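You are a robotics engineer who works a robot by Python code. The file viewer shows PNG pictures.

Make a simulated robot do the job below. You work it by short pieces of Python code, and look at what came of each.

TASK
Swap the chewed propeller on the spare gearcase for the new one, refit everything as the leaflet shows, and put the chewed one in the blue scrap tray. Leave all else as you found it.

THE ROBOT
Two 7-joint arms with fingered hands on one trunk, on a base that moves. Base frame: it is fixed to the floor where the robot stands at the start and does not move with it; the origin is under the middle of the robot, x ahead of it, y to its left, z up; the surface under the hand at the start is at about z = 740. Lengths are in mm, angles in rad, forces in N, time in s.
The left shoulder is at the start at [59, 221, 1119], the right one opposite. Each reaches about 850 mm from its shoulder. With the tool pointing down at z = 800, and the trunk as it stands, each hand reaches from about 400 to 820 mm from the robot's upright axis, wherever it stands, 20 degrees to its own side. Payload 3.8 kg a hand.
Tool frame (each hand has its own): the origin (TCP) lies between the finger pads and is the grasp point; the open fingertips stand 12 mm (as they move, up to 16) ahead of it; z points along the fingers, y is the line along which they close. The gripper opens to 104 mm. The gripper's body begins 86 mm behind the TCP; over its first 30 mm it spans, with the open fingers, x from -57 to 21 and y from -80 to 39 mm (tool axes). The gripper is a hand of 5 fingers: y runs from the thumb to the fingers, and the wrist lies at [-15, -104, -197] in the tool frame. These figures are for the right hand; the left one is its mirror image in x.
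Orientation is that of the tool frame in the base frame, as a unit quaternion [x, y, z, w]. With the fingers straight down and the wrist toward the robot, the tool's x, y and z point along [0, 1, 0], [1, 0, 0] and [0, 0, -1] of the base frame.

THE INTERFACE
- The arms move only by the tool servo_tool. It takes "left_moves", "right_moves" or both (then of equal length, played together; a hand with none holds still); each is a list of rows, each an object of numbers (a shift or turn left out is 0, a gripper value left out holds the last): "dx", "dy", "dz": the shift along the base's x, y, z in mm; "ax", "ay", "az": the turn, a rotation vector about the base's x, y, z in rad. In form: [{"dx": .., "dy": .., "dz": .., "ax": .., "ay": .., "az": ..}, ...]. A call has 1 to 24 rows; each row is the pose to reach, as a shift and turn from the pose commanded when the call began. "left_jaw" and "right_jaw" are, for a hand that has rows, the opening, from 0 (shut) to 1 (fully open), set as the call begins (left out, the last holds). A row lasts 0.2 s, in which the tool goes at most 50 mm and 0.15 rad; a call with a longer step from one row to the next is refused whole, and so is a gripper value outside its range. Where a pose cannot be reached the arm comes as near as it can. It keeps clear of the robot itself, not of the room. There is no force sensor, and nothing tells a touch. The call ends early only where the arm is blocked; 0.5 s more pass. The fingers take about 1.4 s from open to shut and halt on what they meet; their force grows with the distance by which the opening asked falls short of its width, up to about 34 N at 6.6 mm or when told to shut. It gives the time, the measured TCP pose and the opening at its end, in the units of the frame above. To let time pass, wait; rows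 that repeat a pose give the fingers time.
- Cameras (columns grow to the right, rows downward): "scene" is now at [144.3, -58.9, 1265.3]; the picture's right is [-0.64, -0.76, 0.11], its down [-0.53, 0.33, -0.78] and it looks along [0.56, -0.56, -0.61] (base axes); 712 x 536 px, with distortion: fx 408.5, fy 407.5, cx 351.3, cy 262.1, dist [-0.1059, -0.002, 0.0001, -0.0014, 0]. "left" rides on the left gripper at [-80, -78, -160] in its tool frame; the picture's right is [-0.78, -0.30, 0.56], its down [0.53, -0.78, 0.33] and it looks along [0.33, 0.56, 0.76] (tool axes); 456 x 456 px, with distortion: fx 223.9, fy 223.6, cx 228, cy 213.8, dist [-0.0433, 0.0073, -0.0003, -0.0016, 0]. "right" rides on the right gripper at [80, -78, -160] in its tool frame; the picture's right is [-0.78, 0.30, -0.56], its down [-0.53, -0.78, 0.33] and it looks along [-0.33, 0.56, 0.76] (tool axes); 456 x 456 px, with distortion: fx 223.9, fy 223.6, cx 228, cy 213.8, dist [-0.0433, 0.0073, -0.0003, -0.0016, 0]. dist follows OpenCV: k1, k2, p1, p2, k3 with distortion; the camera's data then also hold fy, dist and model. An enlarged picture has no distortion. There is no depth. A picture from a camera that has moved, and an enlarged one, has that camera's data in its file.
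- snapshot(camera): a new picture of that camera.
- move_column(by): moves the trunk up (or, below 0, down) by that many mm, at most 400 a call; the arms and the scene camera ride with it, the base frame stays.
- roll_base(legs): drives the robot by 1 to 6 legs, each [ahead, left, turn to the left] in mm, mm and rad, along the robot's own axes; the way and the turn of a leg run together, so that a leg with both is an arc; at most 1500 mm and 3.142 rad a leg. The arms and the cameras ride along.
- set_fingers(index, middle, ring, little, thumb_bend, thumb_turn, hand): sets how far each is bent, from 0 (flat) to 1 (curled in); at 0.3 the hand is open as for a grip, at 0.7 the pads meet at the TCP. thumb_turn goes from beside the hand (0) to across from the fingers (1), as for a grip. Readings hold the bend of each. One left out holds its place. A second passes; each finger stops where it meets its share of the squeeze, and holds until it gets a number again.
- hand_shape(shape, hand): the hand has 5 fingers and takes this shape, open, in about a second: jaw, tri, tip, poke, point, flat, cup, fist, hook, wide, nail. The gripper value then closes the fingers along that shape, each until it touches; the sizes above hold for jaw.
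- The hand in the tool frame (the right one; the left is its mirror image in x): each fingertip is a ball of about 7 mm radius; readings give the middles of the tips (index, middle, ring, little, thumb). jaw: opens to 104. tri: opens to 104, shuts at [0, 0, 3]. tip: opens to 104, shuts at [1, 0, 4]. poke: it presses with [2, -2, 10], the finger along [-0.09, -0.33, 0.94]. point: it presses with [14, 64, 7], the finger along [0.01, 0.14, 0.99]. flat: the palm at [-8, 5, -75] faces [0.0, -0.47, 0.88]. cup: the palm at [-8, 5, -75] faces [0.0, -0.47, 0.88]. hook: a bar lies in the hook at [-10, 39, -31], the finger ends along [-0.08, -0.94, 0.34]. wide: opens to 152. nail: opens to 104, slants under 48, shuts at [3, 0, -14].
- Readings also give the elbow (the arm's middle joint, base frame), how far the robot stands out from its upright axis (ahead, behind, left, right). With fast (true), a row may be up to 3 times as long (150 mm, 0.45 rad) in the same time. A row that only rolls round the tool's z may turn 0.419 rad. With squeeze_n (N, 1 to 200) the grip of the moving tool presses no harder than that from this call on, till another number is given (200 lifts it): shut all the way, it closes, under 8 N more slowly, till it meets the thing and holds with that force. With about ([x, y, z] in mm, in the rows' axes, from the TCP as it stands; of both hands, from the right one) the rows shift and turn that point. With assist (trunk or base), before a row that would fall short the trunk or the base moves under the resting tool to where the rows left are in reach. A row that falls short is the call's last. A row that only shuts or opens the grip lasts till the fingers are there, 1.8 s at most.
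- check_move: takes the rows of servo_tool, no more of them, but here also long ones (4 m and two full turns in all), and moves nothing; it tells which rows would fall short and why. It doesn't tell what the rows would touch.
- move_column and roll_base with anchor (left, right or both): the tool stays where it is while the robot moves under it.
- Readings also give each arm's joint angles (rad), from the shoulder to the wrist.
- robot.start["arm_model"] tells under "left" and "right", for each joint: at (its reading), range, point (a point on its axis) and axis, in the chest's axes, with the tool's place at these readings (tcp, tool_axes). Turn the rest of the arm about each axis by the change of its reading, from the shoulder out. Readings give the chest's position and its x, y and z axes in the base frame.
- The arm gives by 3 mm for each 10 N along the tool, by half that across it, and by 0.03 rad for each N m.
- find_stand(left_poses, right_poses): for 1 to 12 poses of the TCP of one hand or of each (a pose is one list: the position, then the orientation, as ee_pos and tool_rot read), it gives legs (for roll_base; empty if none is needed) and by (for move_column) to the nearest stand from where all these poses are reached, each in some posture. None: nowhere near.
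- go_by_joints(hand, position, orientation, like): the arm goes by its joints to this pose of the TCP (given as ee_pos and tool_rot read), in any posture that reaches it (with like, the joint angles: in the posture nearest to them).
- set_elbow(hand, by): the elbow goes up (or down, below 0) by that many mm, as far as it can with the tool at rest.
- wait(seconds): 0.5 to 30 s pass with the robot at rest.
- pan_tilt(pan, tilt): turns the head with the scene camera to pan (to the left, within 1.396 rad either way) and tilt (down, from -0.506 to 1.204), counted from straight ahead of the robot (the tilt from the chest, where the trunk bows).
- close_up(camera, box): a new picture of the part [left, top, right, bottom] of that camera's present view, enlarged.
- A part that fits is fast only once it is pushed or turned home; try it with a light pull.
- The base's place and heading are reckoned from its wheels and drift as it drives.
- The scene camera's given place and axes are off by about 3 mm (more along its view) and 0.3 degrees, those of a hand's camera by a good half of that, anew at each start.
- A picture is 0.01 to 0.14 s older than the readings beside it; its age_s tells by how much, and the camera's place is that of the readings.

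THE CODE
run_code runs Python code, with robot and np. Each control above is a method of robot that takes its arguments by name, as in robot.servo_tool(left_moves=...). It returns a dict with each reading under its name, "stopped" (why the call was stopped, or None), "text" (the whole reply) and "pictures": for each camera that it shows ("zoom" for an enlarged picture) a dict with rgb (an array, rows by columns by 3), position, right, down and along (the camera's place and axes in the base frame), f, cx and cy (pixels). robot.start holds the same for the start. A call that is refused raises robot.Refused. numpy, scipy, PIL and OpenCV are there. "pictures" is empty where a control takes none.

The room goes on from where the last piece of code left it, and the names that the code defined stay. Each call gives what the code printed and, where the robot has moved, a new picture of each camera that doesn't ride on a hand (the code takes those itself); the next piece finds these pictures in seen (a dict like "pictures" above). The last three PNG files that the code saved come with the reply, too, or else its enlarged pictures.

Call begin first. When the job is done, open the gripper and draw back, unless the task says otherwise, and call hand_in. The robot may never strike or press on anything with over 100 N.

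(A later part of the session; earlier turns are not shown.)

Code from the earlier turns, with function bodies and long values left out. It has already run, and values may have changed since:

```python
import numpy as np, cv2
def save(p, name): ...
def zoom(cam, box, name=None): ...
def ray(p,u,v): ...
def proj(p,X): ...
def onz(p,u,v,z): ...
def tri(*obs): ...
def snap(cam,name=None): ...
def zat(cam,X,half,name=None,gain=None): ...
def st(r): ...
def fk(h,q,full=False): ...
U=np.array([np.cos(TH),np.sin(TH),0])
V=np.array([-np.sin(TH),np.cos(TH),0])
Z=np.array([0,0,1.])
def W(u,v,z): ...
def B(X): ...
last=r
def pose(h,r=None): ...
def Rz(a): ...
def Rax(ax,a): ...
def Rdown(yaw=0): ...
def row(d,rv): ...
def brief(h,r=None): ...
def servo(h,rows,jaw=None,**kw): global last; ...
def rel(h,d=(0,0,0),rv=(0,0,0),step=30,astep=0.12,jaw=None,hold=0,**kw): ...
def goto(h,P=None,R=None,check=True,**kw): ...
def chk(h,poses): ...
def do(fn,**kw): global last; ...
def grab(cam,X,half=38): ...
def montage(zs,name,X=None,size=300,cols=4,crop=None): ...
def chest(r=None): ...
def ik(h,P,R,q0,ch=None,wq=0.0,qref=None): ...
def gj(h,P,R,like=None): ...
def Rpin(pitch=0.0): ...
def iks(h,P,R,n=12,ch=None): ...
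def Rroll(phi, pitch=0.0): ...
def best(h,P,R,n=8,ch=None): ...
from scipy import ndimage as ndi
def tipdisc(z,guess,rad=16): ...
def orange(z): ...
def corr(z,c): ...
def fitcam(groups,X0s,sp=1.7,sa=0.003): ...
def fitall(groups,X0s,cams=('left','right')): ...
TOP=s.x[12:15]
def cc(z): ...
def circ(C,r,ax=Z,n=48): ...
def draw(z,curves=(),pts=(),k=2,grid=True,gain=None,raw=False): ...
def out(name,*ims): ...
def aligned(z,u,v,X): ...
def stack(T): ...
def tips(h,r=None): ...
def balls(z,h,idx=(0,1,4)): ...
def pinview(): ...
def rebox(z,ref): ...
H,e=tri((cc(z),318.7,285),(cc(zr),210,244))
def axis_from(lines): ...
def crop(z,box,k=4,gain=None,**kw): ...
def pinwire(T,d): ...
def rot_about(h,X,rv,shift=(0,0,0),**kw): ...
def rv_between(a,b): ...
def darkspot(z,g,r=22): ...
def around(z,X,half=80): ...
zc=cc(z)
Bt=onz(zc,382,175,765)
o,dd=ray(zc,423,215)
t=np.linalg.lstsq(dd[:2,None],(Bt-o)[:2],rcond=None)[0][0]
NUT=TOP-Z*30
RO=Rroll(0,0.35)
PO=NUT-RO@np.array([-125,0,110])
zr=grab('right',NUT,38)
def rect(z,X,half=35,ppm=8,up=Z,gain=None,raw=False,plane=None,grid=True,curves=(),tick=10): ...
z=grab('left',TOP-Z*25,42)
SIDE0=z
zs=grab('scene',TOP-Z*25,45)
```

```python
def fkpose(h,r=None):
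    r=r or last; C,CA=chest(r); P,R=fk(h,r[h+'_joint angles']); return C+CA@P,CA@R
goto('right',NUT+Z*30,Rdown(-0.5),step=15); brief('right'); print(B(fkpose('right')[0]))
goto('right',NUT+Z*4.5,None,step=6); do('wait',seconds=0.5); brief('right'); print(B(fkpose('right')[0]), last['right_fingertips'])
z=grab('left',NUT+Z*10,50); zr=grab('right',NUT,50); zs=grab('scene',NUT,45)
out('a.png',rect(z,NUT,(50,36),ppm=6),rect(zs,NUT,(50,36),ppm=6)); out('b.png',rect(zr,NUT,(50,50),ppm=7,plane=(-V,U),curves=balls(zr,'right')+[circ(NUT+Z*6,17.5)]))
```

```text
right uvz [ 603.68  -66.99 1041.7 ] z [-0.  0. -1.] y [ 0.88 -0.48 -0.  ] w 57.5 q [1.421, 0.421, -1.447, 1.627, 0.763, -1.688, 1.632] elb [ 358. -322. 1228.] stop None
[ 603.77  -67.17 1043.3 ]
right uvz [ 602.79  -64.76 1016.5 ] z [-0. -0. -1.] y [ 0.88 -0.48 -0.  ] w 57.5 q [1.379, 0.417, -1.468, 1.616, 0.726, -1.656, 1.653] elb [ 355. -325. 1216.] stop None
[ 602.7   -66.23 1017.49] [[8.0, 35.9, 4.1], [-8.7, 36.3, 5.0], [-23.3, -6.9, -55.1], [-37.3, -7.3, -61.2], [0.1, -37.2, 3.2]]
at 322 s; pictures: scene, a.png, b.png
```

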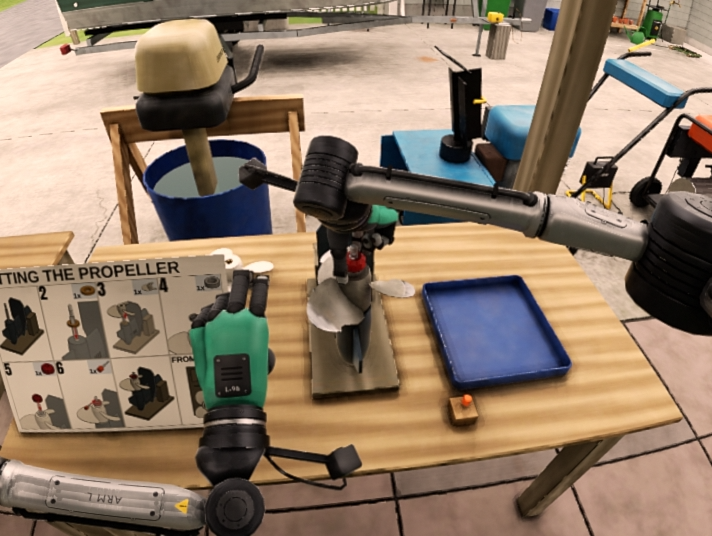

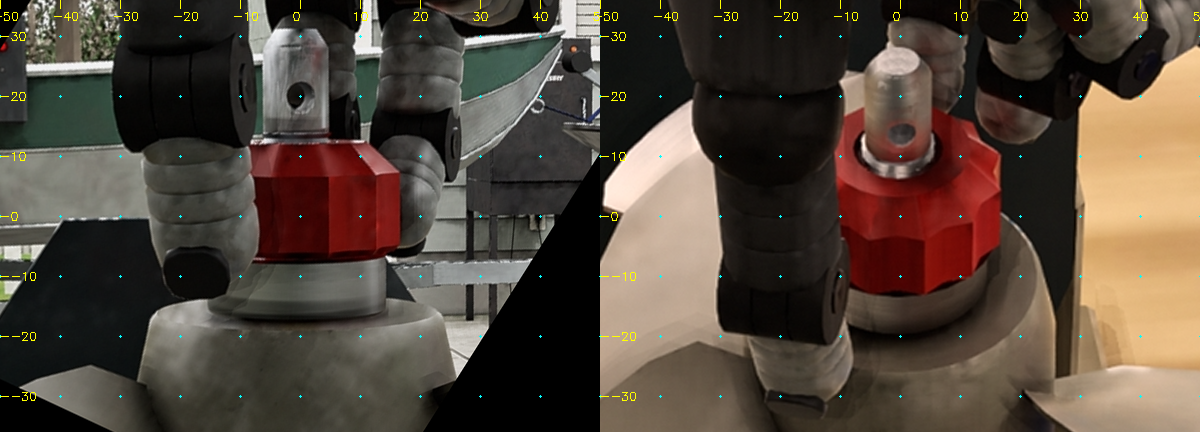

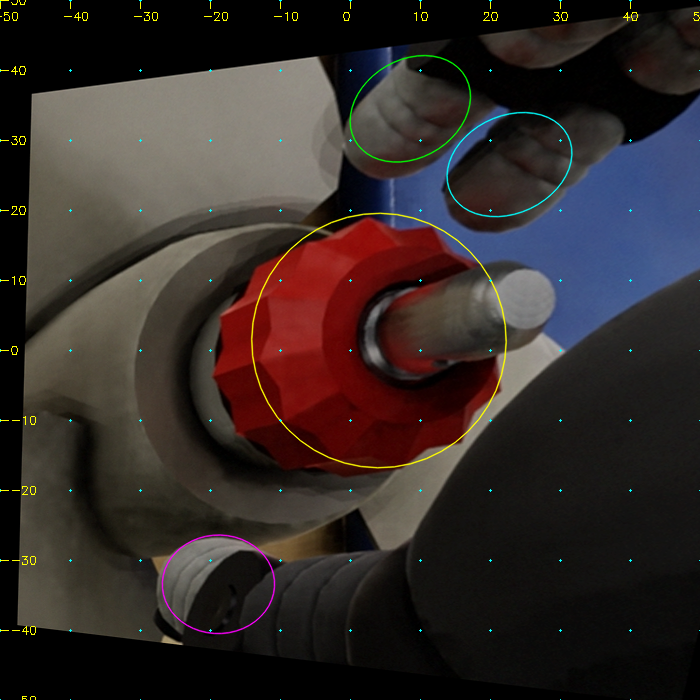

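```python
rel('right',W(1.0,-1.4,1.8))
servo('right',[row((0,0,0),(0,0,0))],jaw=0,squeeze_n=25); brief('right'); print(last['right_fingertips'])
za=grab('left',NUT+Z*5,50); zra=grab('right',NUT,50)
rel('right',Z*0.2,Z*0.5,astep=0.08); brief('right'); print(last['right_fingertips'])
z=grab('left',NUT+Z*5,50); zr=grab('right',NUT,50)
out('a.png',rect(za,NUT,(50,36),ppm=6),rect(z,NUT,(50,36),ppm=6)); out('b.png',rect(zra,NUT,(50,50),ppm=6,plane=(-V,U)),rect(zr,NUT,(50,50),ppm=6,plane=(-V,U)))
```

```text
right uvz [ 602.78  -67.68 1018.9 ] z [-0. -0. -1.] y [ 0.88 -0.48 -0.  ] w 22.2 q [1.381, 0.419, -1.466, 1.614, 0.726, -1.658, 1.649] elb [ 355. -324. 1216.] stop None
[[9.6, 19.3, 3.6], [-9.6, 17.9, 2.8], [-24.5, -7.2, -61.0], [-35.8, -8.1, -65.8], [0.1, -19.5, 3.2]]
right uvz [ 603.33  -65.3  1017.7 ] z [ 0.  0. -1.] y [ 1.   -0.01  0.  ] w 21.5 q [1.384, 0.586, -1.475, 1.737, 0.785, -1.321, 1.227] elb [ 337. -368. 1221.] stop None
[[8.6, 19.8, 4.1], [-9.1, 19.0, 4.6], [-25.3, -4.8, -66.8], [-37.0, -6.0, -69.9], [-1.6, -19.9, 1.6]]
at 327 s; pictures: scene, a.png, b.png
```

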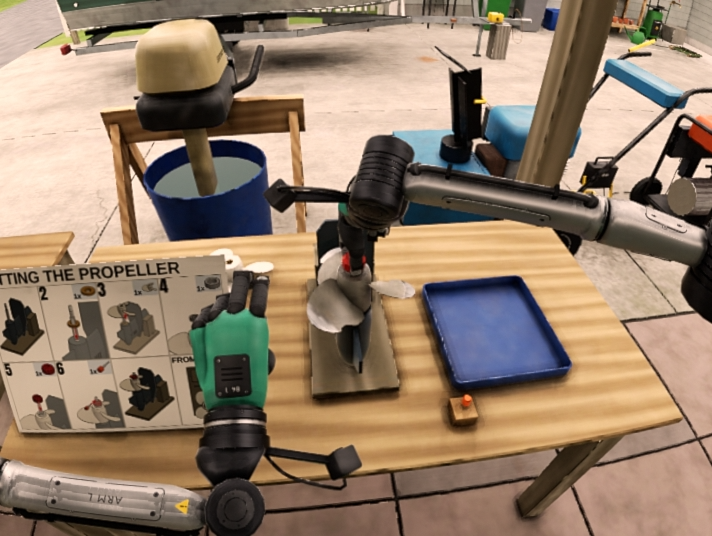

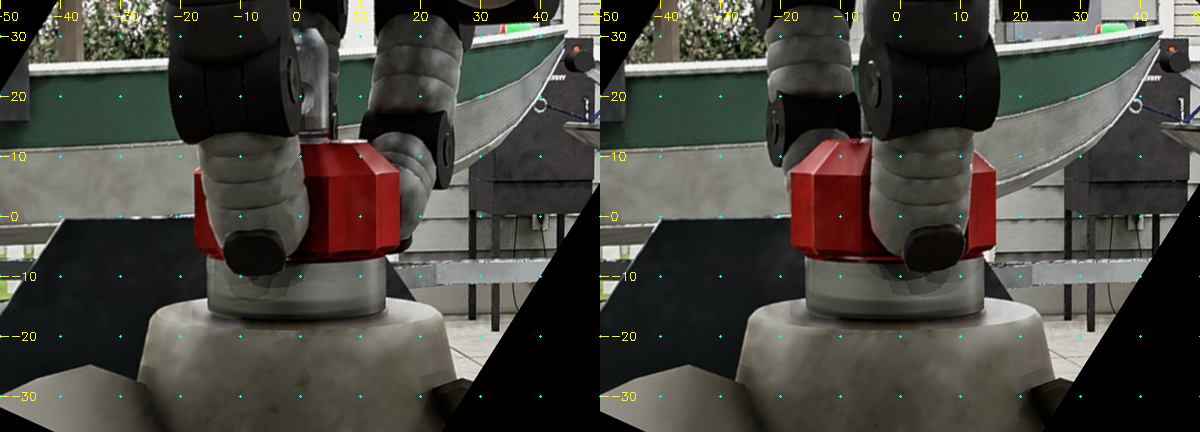

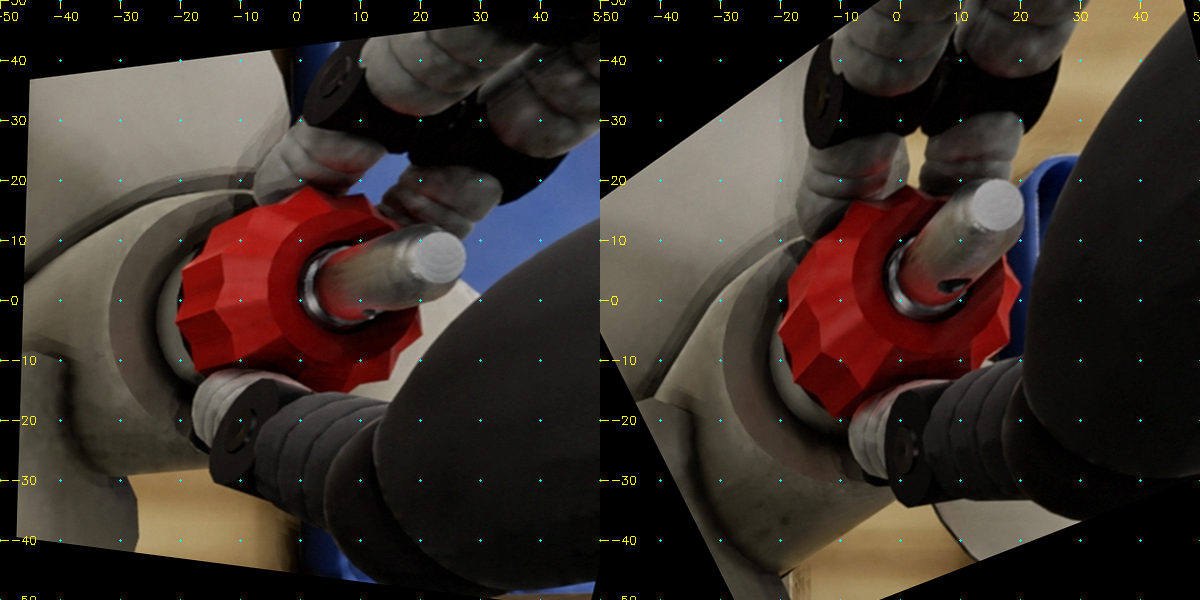

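```python
rel('right',Z*0.9,Z*1.9,astep=0.14); brief('right'); print(last['right_fingertips'])
za=grab('left',NUT+Z*5,50)
servo('right',[row((0,0,0),(0,0,0))],jaw=52/104); brief('right')
z=grab('left',NUT+Z*5,50); zr=grab('right',NUT,50)
out('a.png',rect(za,NUT,(50,36),ppm=6),rect(z,NUT,(50,36),ppm=6)); out('b.png',rect(zr,NUT,(50,50),ppm=6,plane=(-V,U)))
```

```text
right uvz [ 604.2   -66.67 1019.7 ] z [ 0.    0.01 -1.  ] y [-0.32  0.95  0.  ] w 20.9 q [1.363, 0.375, -1.292, 0.967, 1.913, -1.449, -1.374] elb [ 358. -311. 1217.] stop None
[[8.6, 19.8, 4.1], [-8.7, 17.3, 4.3], [-25.3, -4.8, -66.8], [-37.0, -6.0, -69.9], [0.3, -21.5, 2.9]]
right uvz [ 602.85  -66.79 1019.3 ] z [ 0.  0. -1.] y [-0.32  0.95  0.  ] w 51.7 q [1.361, 0.375, -1.292, 0.969, 1.911, -1.45, -1.37] elb [ 358. -311. 1217.] stop None
at 332 s; pictures: scene, a.png, b.png
```

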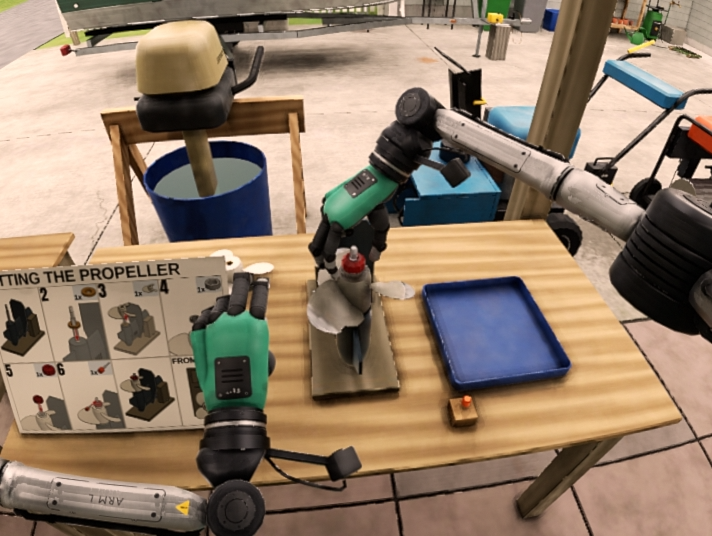

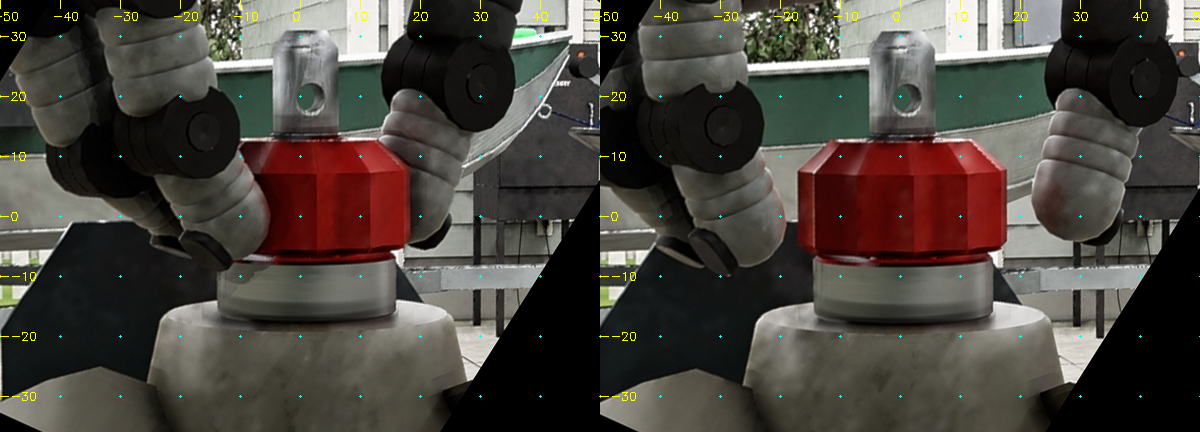

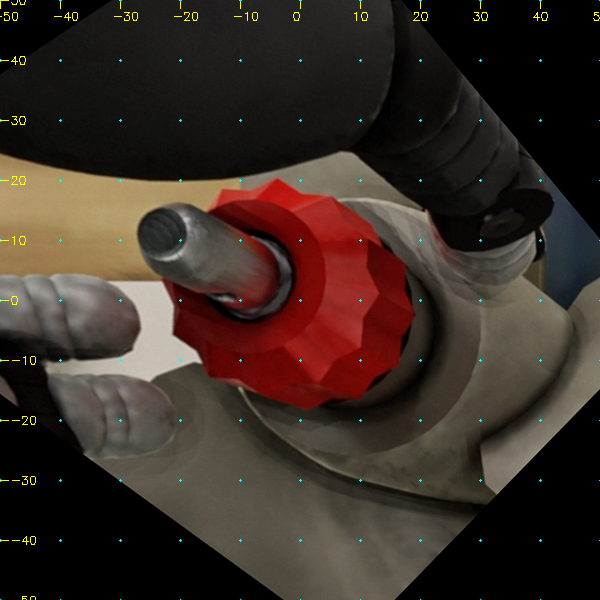

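```python
REF=rect(SIDE0,NUT,(32,36),ppm=10,grid=False)
def redmask(im):
    hsv=cv2.cvtColor(im,cv2.COLOR_RGB2HSV).astype(int)
    m=((hsv[...,0]<6)|(hsv[...,0]>172))&(hsv[...,1]>150)&(hsv[...,2]>30)
    m=ndi.binary_opening(m,iterations=2); lab,n=ndi.label(m)
    return lab==(np.argmax(np.bincount(lab.ravel())[1:])+1)
def nut_h(im,ref=None):
    ref=REF if ref is None else ref
    g=cv2.cvtColor(im,cv2.COLOR_RGB2GRAY); t=cv2.cvtColor(ref,cv2.COLOR_RGB2GRAY)[465:590,90:520]
    c=cv2.matchTemplate(g[425:630,50:560],t,cv2.TM_CCOEFF_NORMED); iy,ix=np.unravel_index(c.argmax(),c.shape); dy,dx=iy-40,ix-40
    m=redmask(im); cols=range(290+dx,340+dx)
    bot=np.median([np.nonzero(m[:,c_])[0].max() for c_ in cols if m[:,c_].any()]); top=np.median([np.nonzero(m[:,c_])[0].min() for c_ in cols if m[:,c_].any()])
    return (bot-dy)/10,(top-dy)/10,(dx,dy,round(float(c.max()),2))
N0=nut_h(REF); print(N0)
def side():
    z=grab('left',NUT+Z*3,42); im=rect(z,NUT,(32,36),ppm=10,grid=False); b,t,i=nut_h(im)
    return round(N0[0]-b,2),round(N0[1]-t,2),i,im
s_=side(); print(s_[:3])
turned=2.4; rise_per=0.75; ims=[s_[3]]
def stroke(sg,ang=2.4,dz=0.75,sq=18,op=52):
    r=rel('right',(0,0,0),-sg*Z*ang,astep=0.15)
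    if r['stopped']: return False
    servo('right',[row((0,0,0),(0,0,0))],jaw=0,squeeze_n=sq); w0=last['right_grip_width']
    r=rel('right',Z*dz,sg*Z*ang,astep=0.145); w1=last['right_grip_width']; ft=last['right_fingertips']
    servo('right',[row((0,0,0),(0,0,0))],jaw=op/104)
    print('w',w0,w1,B(pose('right')[0]),np.array(ft)[[0,1,4]].tolist(),last['right_joint angles'])
    return not r['stopped']
for i in range(4):
    if not stroke(1): break
    turned+=2.4; s_=side(); print(round(turned,1),s_[:3]); ims.append(s_[3])
out('a.png',ims[0],ims[-1])
```

```text
(np.float64(42.1), np.float64(24.0), (np.int64(0), np.int64(0), 1.0))
(np.float64(-1.1), np.float64(0.9), (np.int64(10), np.int64(7), 0.97))
w 25.0 22.8 [ 604.3   -67.17 1020.7 ] [[7.8, 19.0, 4.8], [-8.7, 17.6, 3.1], [0.6, -20.7, 2.7]] [1.374, 0.374, -1.306, 0.965, 1.922, -1.452, -1.37]
4.8 (np.float64(-1.3), np.float64(1.6), (np.int64(10), np.int64(6), 0.97))
w 24.2 23.8 [ 603.    -66.62 1021.7 ] [[7.6, 20.1, 3.5], [-10.1, 17.7, 4.4], [-0.3, -20.1, 2.4]] [1.389, 0.384, -1.335, 0.976, 1.95, -1.433, -1.368]
7.2 (np.float64(0.3), np.float64(2.3), (np.int64(10), np.int64(7), 0.97))
w 22.1 21.1 [ 603.78  -67.49 1023.4 ] [[7.5, 17.4, 4.4], [-9.1, 16.8, 4.0], [0.8, -20.3, 2.7]] [1.4, 0.382, -1.354, 0.967, 1.969, -1.429, -1.374]
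9.6 (np.float64(2.25), np.float64(2.9), (np.int64(10), np.int64(6), 0.98))
w 24.3 21.9 [ 602.52  -67.03 1024.2 ] [[8.3, 17.9, 3.8], [-8.7, 17.5, 4.2], [-0.8, -21.9, 2.4]] [1.414, 0.387, -1.372, 0.976, 1.988, -1.426, -1.372]
12.0 (np.float64(3.5), np.float64(3.6), (np.int64(10), np.int64(6), 0.98))
at 379 s; pictures: scene, a.png
```

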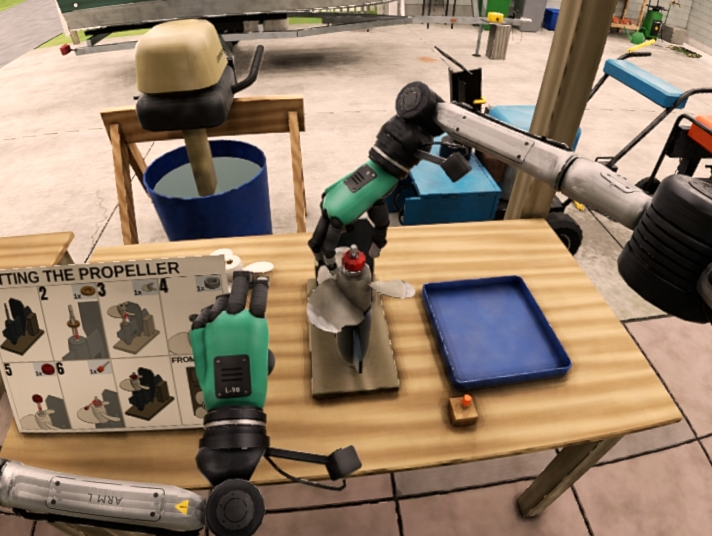

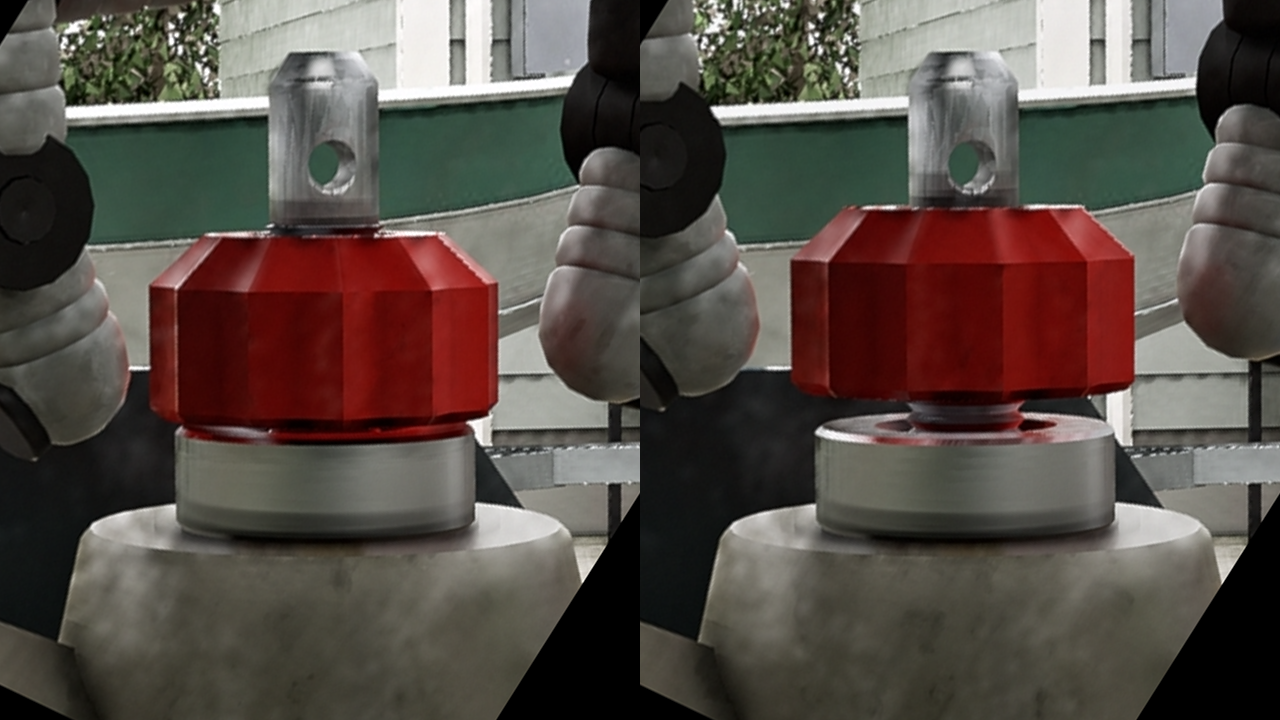

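```python
AX=np.array([TOP[0],TOP[1]])+W(0,-0.5,0)[:2]
def recenter(h,P,gain=0.6,dead=0.8):
    e=np.array(P)-0.5*(pose(h)[0]+fkpose(h)[0])
    e=np.where(np.abs(e)>dead,e*gain,0); return e
def stroke(sg,hgt,ang=2.4,sq=16,op=52):
    dz=sg*1.75*ang/(2*np.pi)
    e=recenter('right',[AX[0],AX[1],1018.3+hgt])
    r=rel('right',e,-sg*Z*ang,astep=0.15)
    if r['stopped']: return False
    servo('right',[row((0,0,0),(0,0,0))],jaw=0,squeeze_n=sq); w0=last['right_grip_width']
    r=rel('right',Z*dz,sg*Z*ang,astep=0.145); w1=last['right_grip_width']; ft=last['right_fingertips']
    servo('right',[row((0,0,0),(0,0,0))],jaw=op/104)
    print('w',w0,w1,B(pose('right')[0]),last['right_joint angles'],end=' ')
    return not r['stopped']
hgt=3.6
for i in range(8):
    if not stroke(1,hgt): break
    turned+=2.4; s_=side(); print(round(turned,1),s_[:2]); ims.append(s_[3])
    if s_[1]-hgt<0.3: hgt=s_[1]; break
    hgt=s_[1]
out('a.png',ims[-2],ims[-1])
```

```text
w 23.2 22.2 [ 603.76  -66.64 1022.7 ] [1.419, 0.384, -1.391, 0.963, 2.0, -1.419, -1.379] 14.4 (np.float64(3.5), np.float64(4.4))
w 24.6 22.5 [ 603.26  -66.19 1024.6 ] [1.433, 0.391, -1.415, 0.976, 2.019, -1.408, -1.379] 16.8 (np.float64(4.8), np.float64(5.0))
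w 22.2 21.6 [ 604.17  -67.12 1023.3 ] [1.445, 0.391, -1.452, 0.969, 2.051, -1.395, -1.396] 19.2 (np.float64(4.5), np.float64(5.8))
w 26.5 24.4 [ 603.41  -67.64 1023.7 ] [1.447, 0.391, -1.45, 0.969, 2.054, -1.398, -1.393] 21.6 (np.float64(6.4), np.float64(6.4))
w 23.6 21.5 [ 603.67  -67.75 1025.4 ] [1.484, 0.4, -1.503, 0.981, 2.098, -1.379, -1.391] 24.0 (np.float64(6.1), np.float64(7.1))
w 25.7 24.6 [ 602.46  -68.77 1025.9 ] [1.496, 0.398, -1.52, 0.979, 2.117, -1.381, -1.395] 26.4 (np.float64(7.3), np.float64(7.6))
w 28.1 24.9 [ 604.8   -68.16 1027.1 ] [1.499, 0.391, -1.545, 0.969, 2.131, -1.367, -1.407] 28.8 (np.float64(6.35), np.float64(7.6))
at 458 s; pictures: scene, a.png
```

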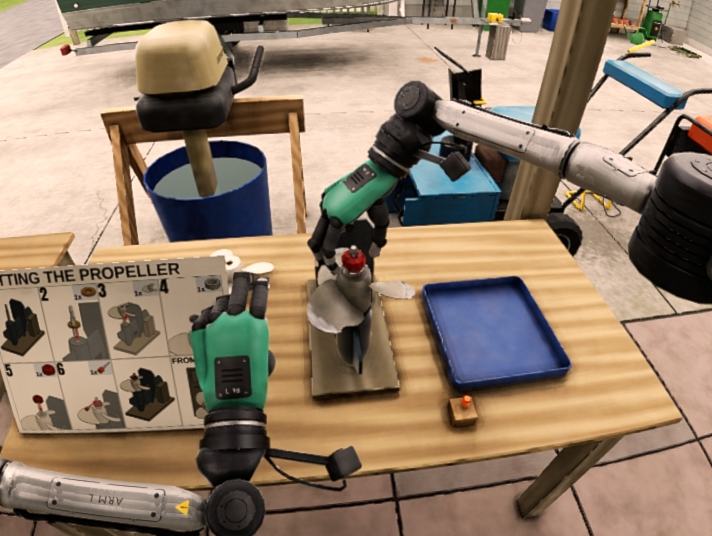

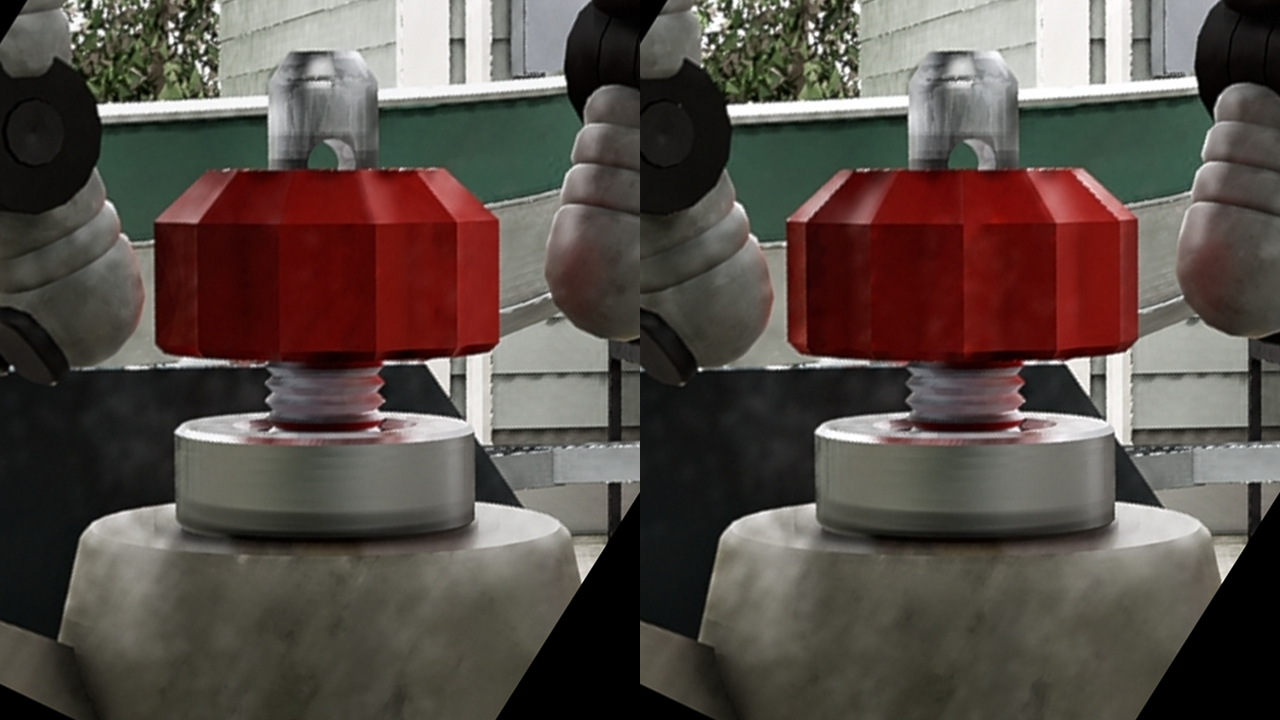

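```python
e=recenter('right',[AX[0],AX[1],1027.8],gain=0.8,dead=0.5)
rel('right',e,-Z*1.0,astep=0.14)
servo('right',[row((0,0,0),(0,0,0))],jaw=0,squeeze_n=10); brief('right')
s1=side()
rel('right',Z*8,step=1.5); brief('right'); print(last['right_fingertips'])
s2=side(); print(s1[:2],s2[:2]); out('a.png',s1[3],s2[3])
```

```text
right uvz [ 602.83  -66.47 1028.  ] z [ 0.  0. -1.] y [0.62 0.79 0.  ] w 26.1 q [1.7, 0.677, -1.834, 1.595, 1.639, -0.716, 0.002] elb [ 328. -392. 1290.] stop None
right uvz [ 605.11  -65.98 1035.  ] z [ 0.  0. -1.] y [0.62 0.78 0.  ] w 26.0 q [1.71, 0.682, -1.824, 1.599, 1.646, -0.731, 0.0] elb [ 330. -394. 1293.] stop None
[[8.6, 18.5, 4.1], [-8.4, 20.1, 4.3], [-24.7, -5.6, -65.5], [-37.4, -4.9, -71.6], [0.6, -21.1, 3.2]]
(np.float64(6.9), np.float64(7.7)) (np.float64(15.3), np.float64(15.9))
at 464 s; pictures: scene, a.png
```

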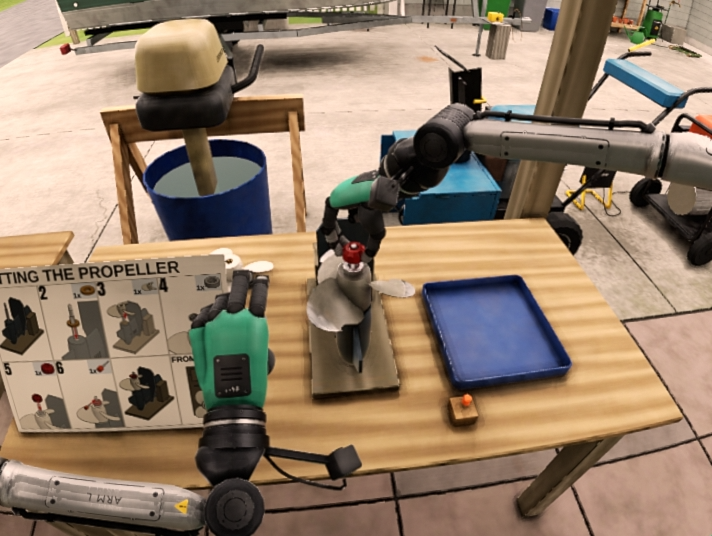

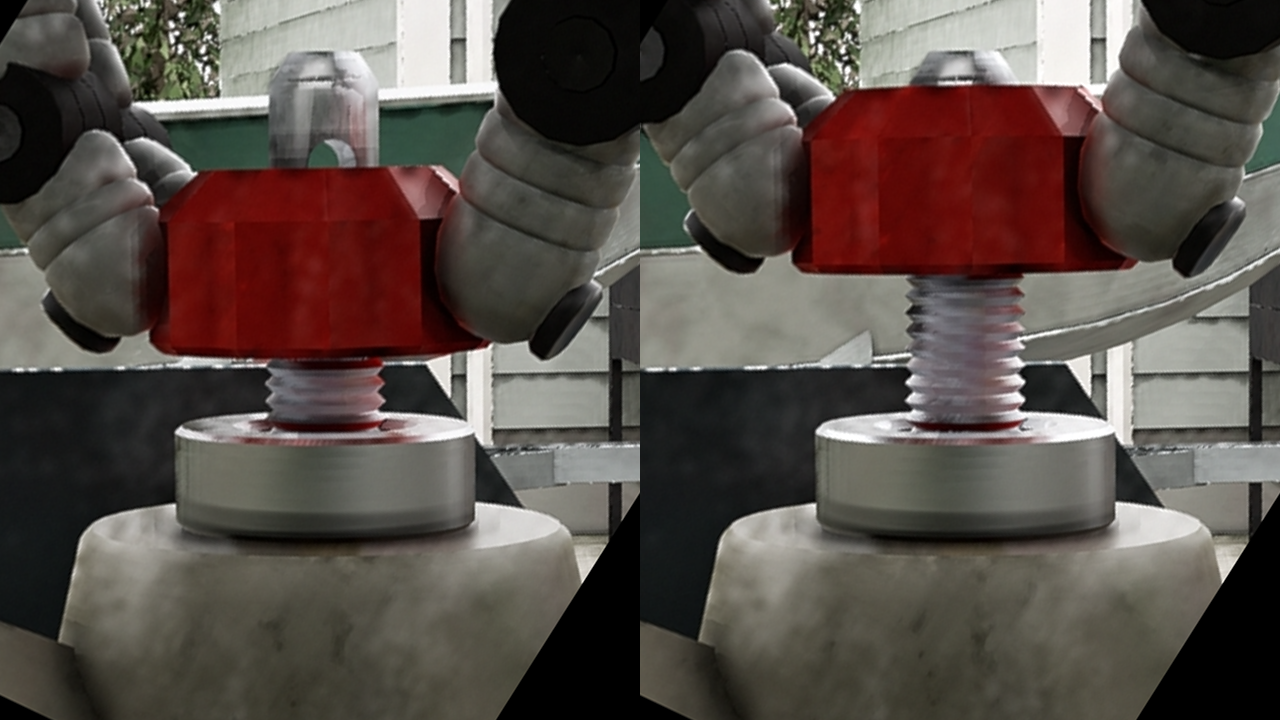

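```python
NUT_PICK=pose('right')
rel('right',Z*25,step=4); rel('right',Z*25,step=12)
goto('right',W(520,-330,1070),Rdown(0.9)); 
goto('right',W(474,-345,850),Rdown(0.9)); brief('right')
goto('right',W(474,-345,766),None,step=20); do('wait',seconds=0.5); brief('right')
P,R=pose('right'); zs=grab('scene',P,45); zr=grab('right',P,50)
out('a.png',draw(zs,k=1),draw(zr,k=1))
```

```text
right uvz [ 472.42 -343.56  848.7 ] z [ 0.  0. -1.] y [0.62 0.79 0.  ] w 26.4 q [1.302, 1.358, -1.909, 1.691, 2.105, -0.468, -1.058] elb [ 166. -511. 1241.] stop None
right uvz [ 475.6  -345.83  766.6 ] z [ 0.  0. -1.] y [0.62 0.79 0.  ] w 26.4 q [1.093, 1.183, -1.868, 1.454, 2.419, -0.377, -1.407] elb [ 195. -492. 1197.] stop None
at 474 s; pictures: scene, a.png
```

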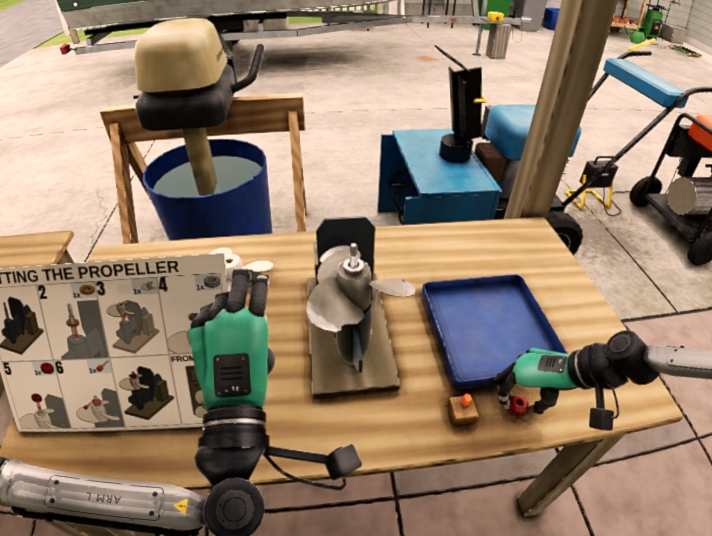

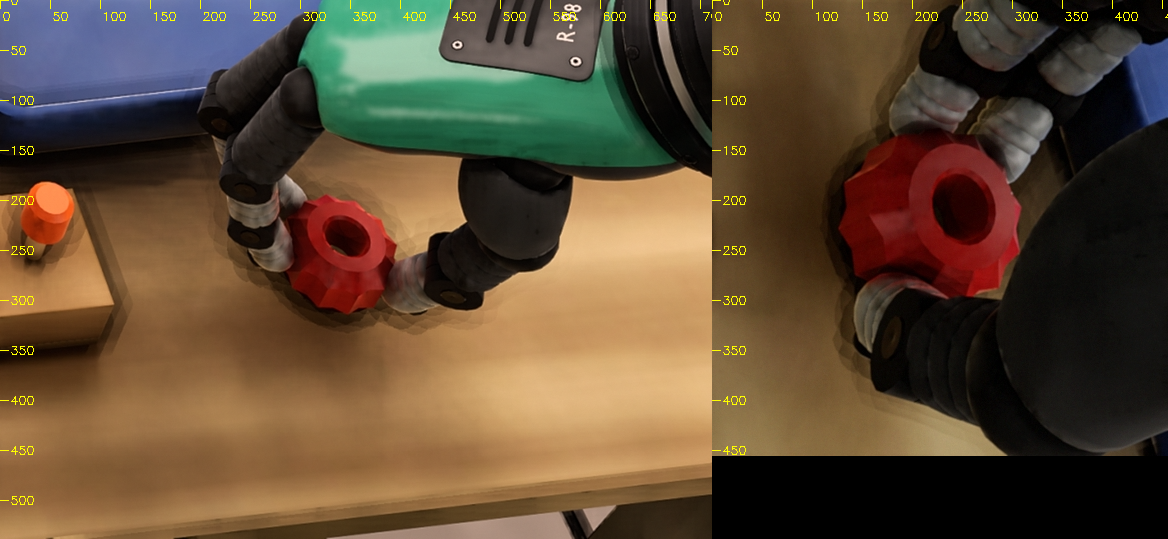

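```python
def handview(h,half=50):
    c=(241,252) if h=='left' else (215,252)
    z=zoom(h,[c[0]-half,c[1]-half,c[0]+half,c[1]+half]); z['cam']=h; z['hand']=pose(h); return z
def redc(z):
    m=redmask(np.clip(z['rgb']*1.8,0,255).astype(np.uint8)); yy,xx=np.nonzero(m); return round(xx.mean(),1),round(yy.mean(),1)
print(redc(handview('right')))
rel('right',-Z*11,step=3); 
for i in range(5):
    print(B(pose('right')[0]),B(fkpose('right')[0]),redc(handview('right')),redc(zoom('scene',[470,365,590,455]))if 0 else '')
    if i<4: rel('right',-Z*1.6)
P,R=pose('right'); zs=grab('scene',P,45); zr=handview('right')
out('a.png',draw(zs,k=1),draw(zr,k=1))
```

```text
(np.float64(255.4), np.float64(227.7))
[ 476.68 -347.45  756.  ] [ 476.62 -347.66  755.39] (np.float64(255.7), np.float64(227.9)) 
[ 477.64 -346.63  754.2 ] [ 477.51 -347.45  754.39] (np.float64(255.9), np.float64(227.7)) 
[ 474.86 -347.21  752.4 ] [ 475.49 -346.5   752.24] (np.float64(256.1), np.float64(227.5)) 
[ 475.08 -347.23  752.2 ] [ 475.98 -346.39  752.61] (np.float64(256.4), np.float64(227.0)) 
[ 475.38 -346.89  752.2 ] [ 474.34 -345.64  752.64] (np.float64(256.8), np.float64(227.3))
at 477 s; pictures: scene, a.png
```

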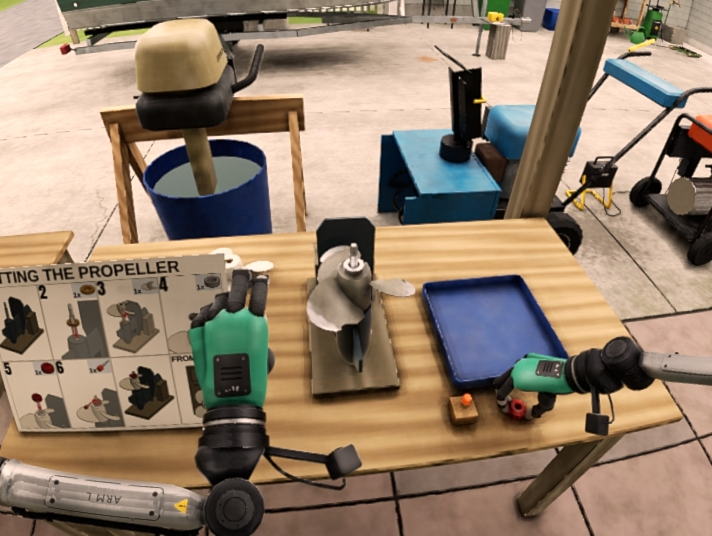

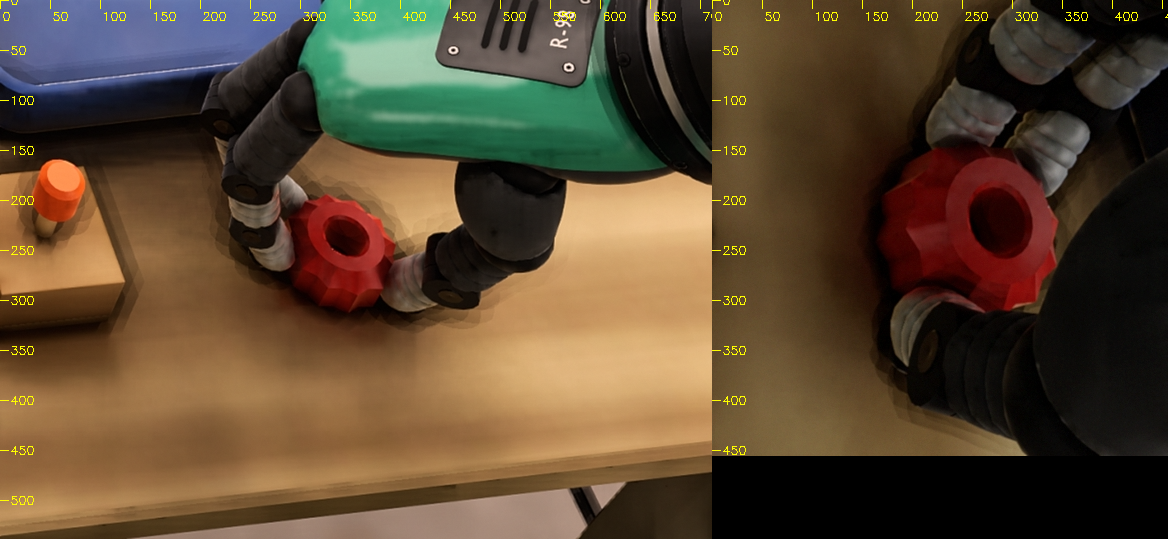

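```python
NUT_HV=handview('right')
rel('right',Z*2.8); NUT_PUT=pose('right'); brief('right')
servo('right',[row((0,0,0),(0,0,0))],jaw=52/104)
zr=handview('right')
rel('right',Z*40,step=10); zr2=handview('right'); rel('right',Z*60,step=30)
goto('right',W(520,-330,1070),Rdown(0.9)); 
goto('right',np.r_[AX,1075],Rdown(0.9)); brief('right')
SP=np.r_[AX,TOP[2]-41.8]
goto('right',np.r_[AX,1020],None,step=12,jaw=46/104); do('wait',seconds=0.5); brief('right')
z=grab('left',SP+Z*10,50); zs=grab('scene',SP,45)
out('a.png',draw(zr,k=1),draw(zr2,k=1)); out('b.png',rect(z,SP+Z*10,(45,36),ppm=7),rect(zs,SP+Z*10,(45,36),ppm=7))
```

```text
right uvz [ 475.64 -347.    752.4 ] z [-0. -0. -1.] y [ 0.62  0.79 -0.  ] w 26.5 q [1.035, 1.154, -1.826, 1.405, 2.452, -0.379, -1.456] elb [ 200. -489. 1186.] stop None
right uvz [ 603.4   -66.02 1074.1 ] z [-0. -0. -1.] y [ 0.63  0.78 -0.  ] w 51.5 q [1.763, 0.684, -1.796, 1.602, 1.688, -0.803, 0.007] elb [ 322. -393. 1310.] stop None
right uvz [ 602.76  -66.28 1020.2 ] z [-0. -0. -1.] y [ 0.63  0.78 -0.  ] w 45.2 q [1.707, 0.672, -1.859, 1.595, 1.637, -0.703, 0.016] elb [ 330. -391. 1289.] stop None
at 488 s; pictures: scene, a.png, b.png
```

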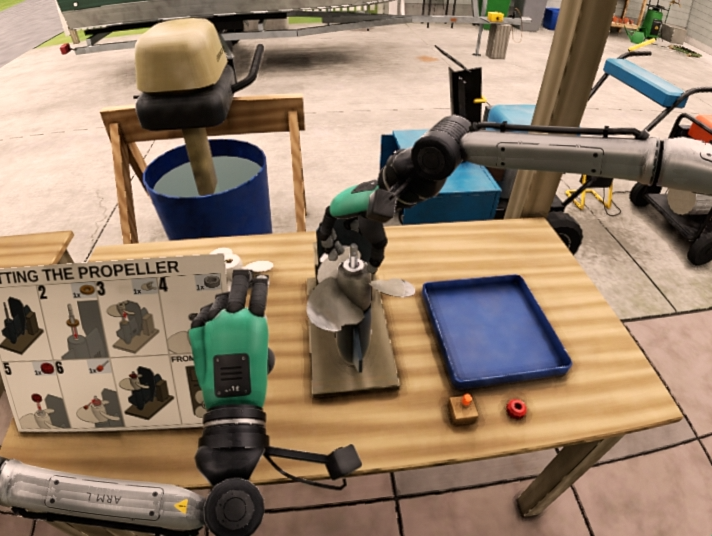

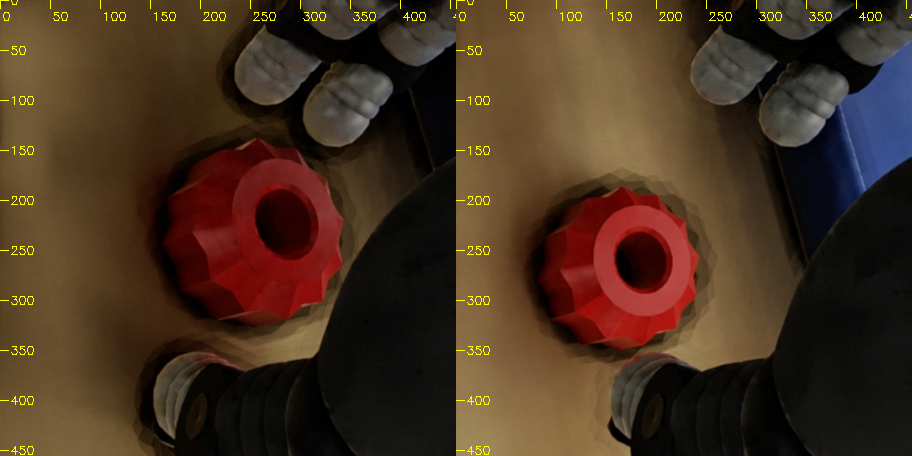

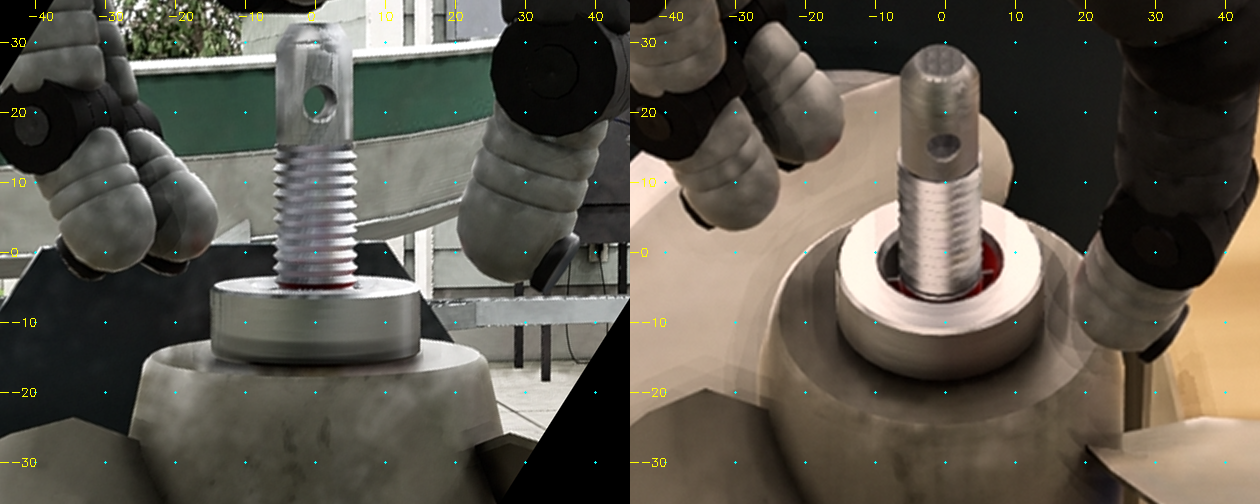

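```python
rel('right',-Z*11.7,step=3); brief('right')
servo('right',[row((0,0,0),(0,0,0))],jaw=0,squeeze_n=8); brief('right'); print(last['right_fingertips'])
za=grab('left',SP+Z*10,50); SP_PICK=pose('right')
rel('right',Z*8,step=2); brief('right')
z=grab('left',SP+Z*10,50)
out('b.png',rect(za,SP+Z*10,(45,36),ppm=7),rect(z,SP+Z*10,(45,36),ppm=7))
```

```text
right uvz [ 602.14  -65.02 1007.2 ] z [-0. -0. -1.] y [ 0.63  0.78 -0.  ] w 45.2 q [1.684, 0.667, -1.864, 1.588, 1.62, -0.682, 0.019] elb [ 331. -391. 1283.] stop None
right uvz [ 603.46  -65.89 1008.3 ] z [-0.  0. -1.] y [ 0.63  0.78 -0.  ] w 33.3 q [1.686, 0.668, -1.862, 1.59, 1.62, -0.681, 0.019] elb [ 326. -395. 1284.] stop None
[[8.5, 24.1, 4.7], [-8.8, 27.3, 5.0], [-24.7, -7.5, -60.0], [-35.6, -7.9, -66.2], [-0.1, -25.0, 2.5]]
right uvz [ 603.44  -65.58 1017.5 ] z [-0. -0. -1.] y [ 0.63  0.78 -0.01] w 27.0 q [1.696, 0.67, -1.854, 1.593, 1.627, -0.7, 0.017] elb [ 326. -389. 1287.] stop None
at 492 s; pictures: scene, b.png
```

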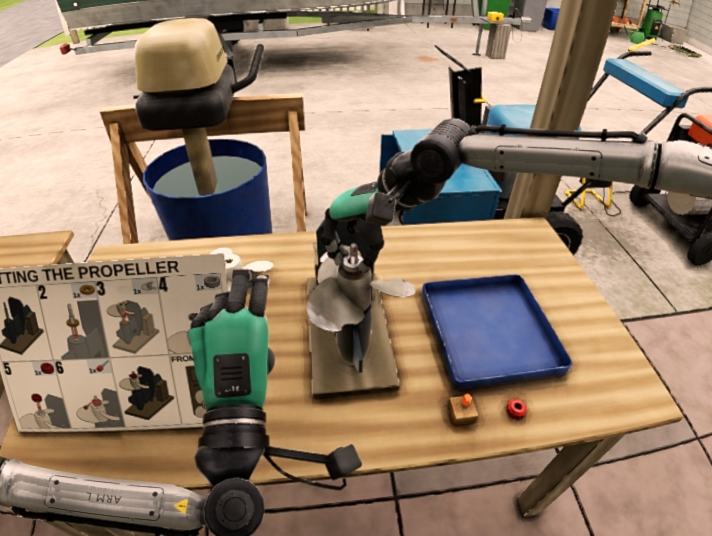

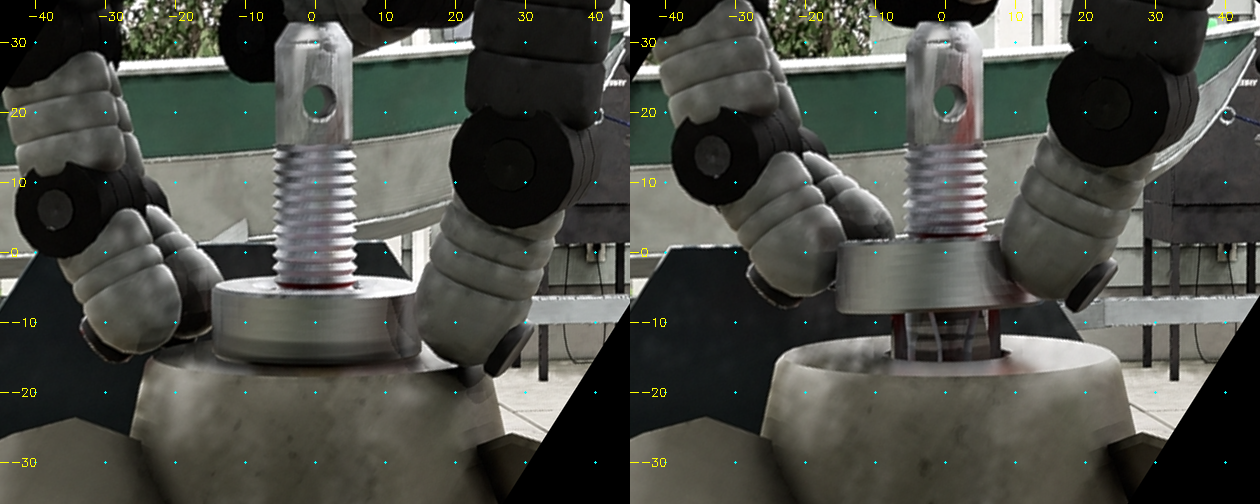

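```python
za=grab('left',SP+Z*8,38); ha=handview('right')
do('wait',seconds=5); brief('right'); print(last['right_fingertips'])
z=grab('left',SP+Z*8,38); hb=handview('right')
out('b.png',rect(za,SP+Z*8,(32,22),ppm=10),rect(z,SP+Z*8,(32,22),ppm=10)); out('a.png',draw(ha,k=1.3),draw(hb,k=1.3))
```

```text
right uvz [ 603.27  -65.43 1017.4 ] z [-0. -0. -1.] y [ 0.63  0.78 -0.01] w 25.3 q [1.695, 0.67, -1.854, 1.593, 1.627, -0.7, 0.017] elb [ 326. -389. 1287.] stop None
[[9.3, 18.8, 4.4], [-9.4, 21.2, 3.1], [-24.7, -3.3, -65.5], [-36.8, -4.9, -70.2], [1.0, -18.2, 2.2]]
at 497 s; pictures: scene, b.png, a.png
```

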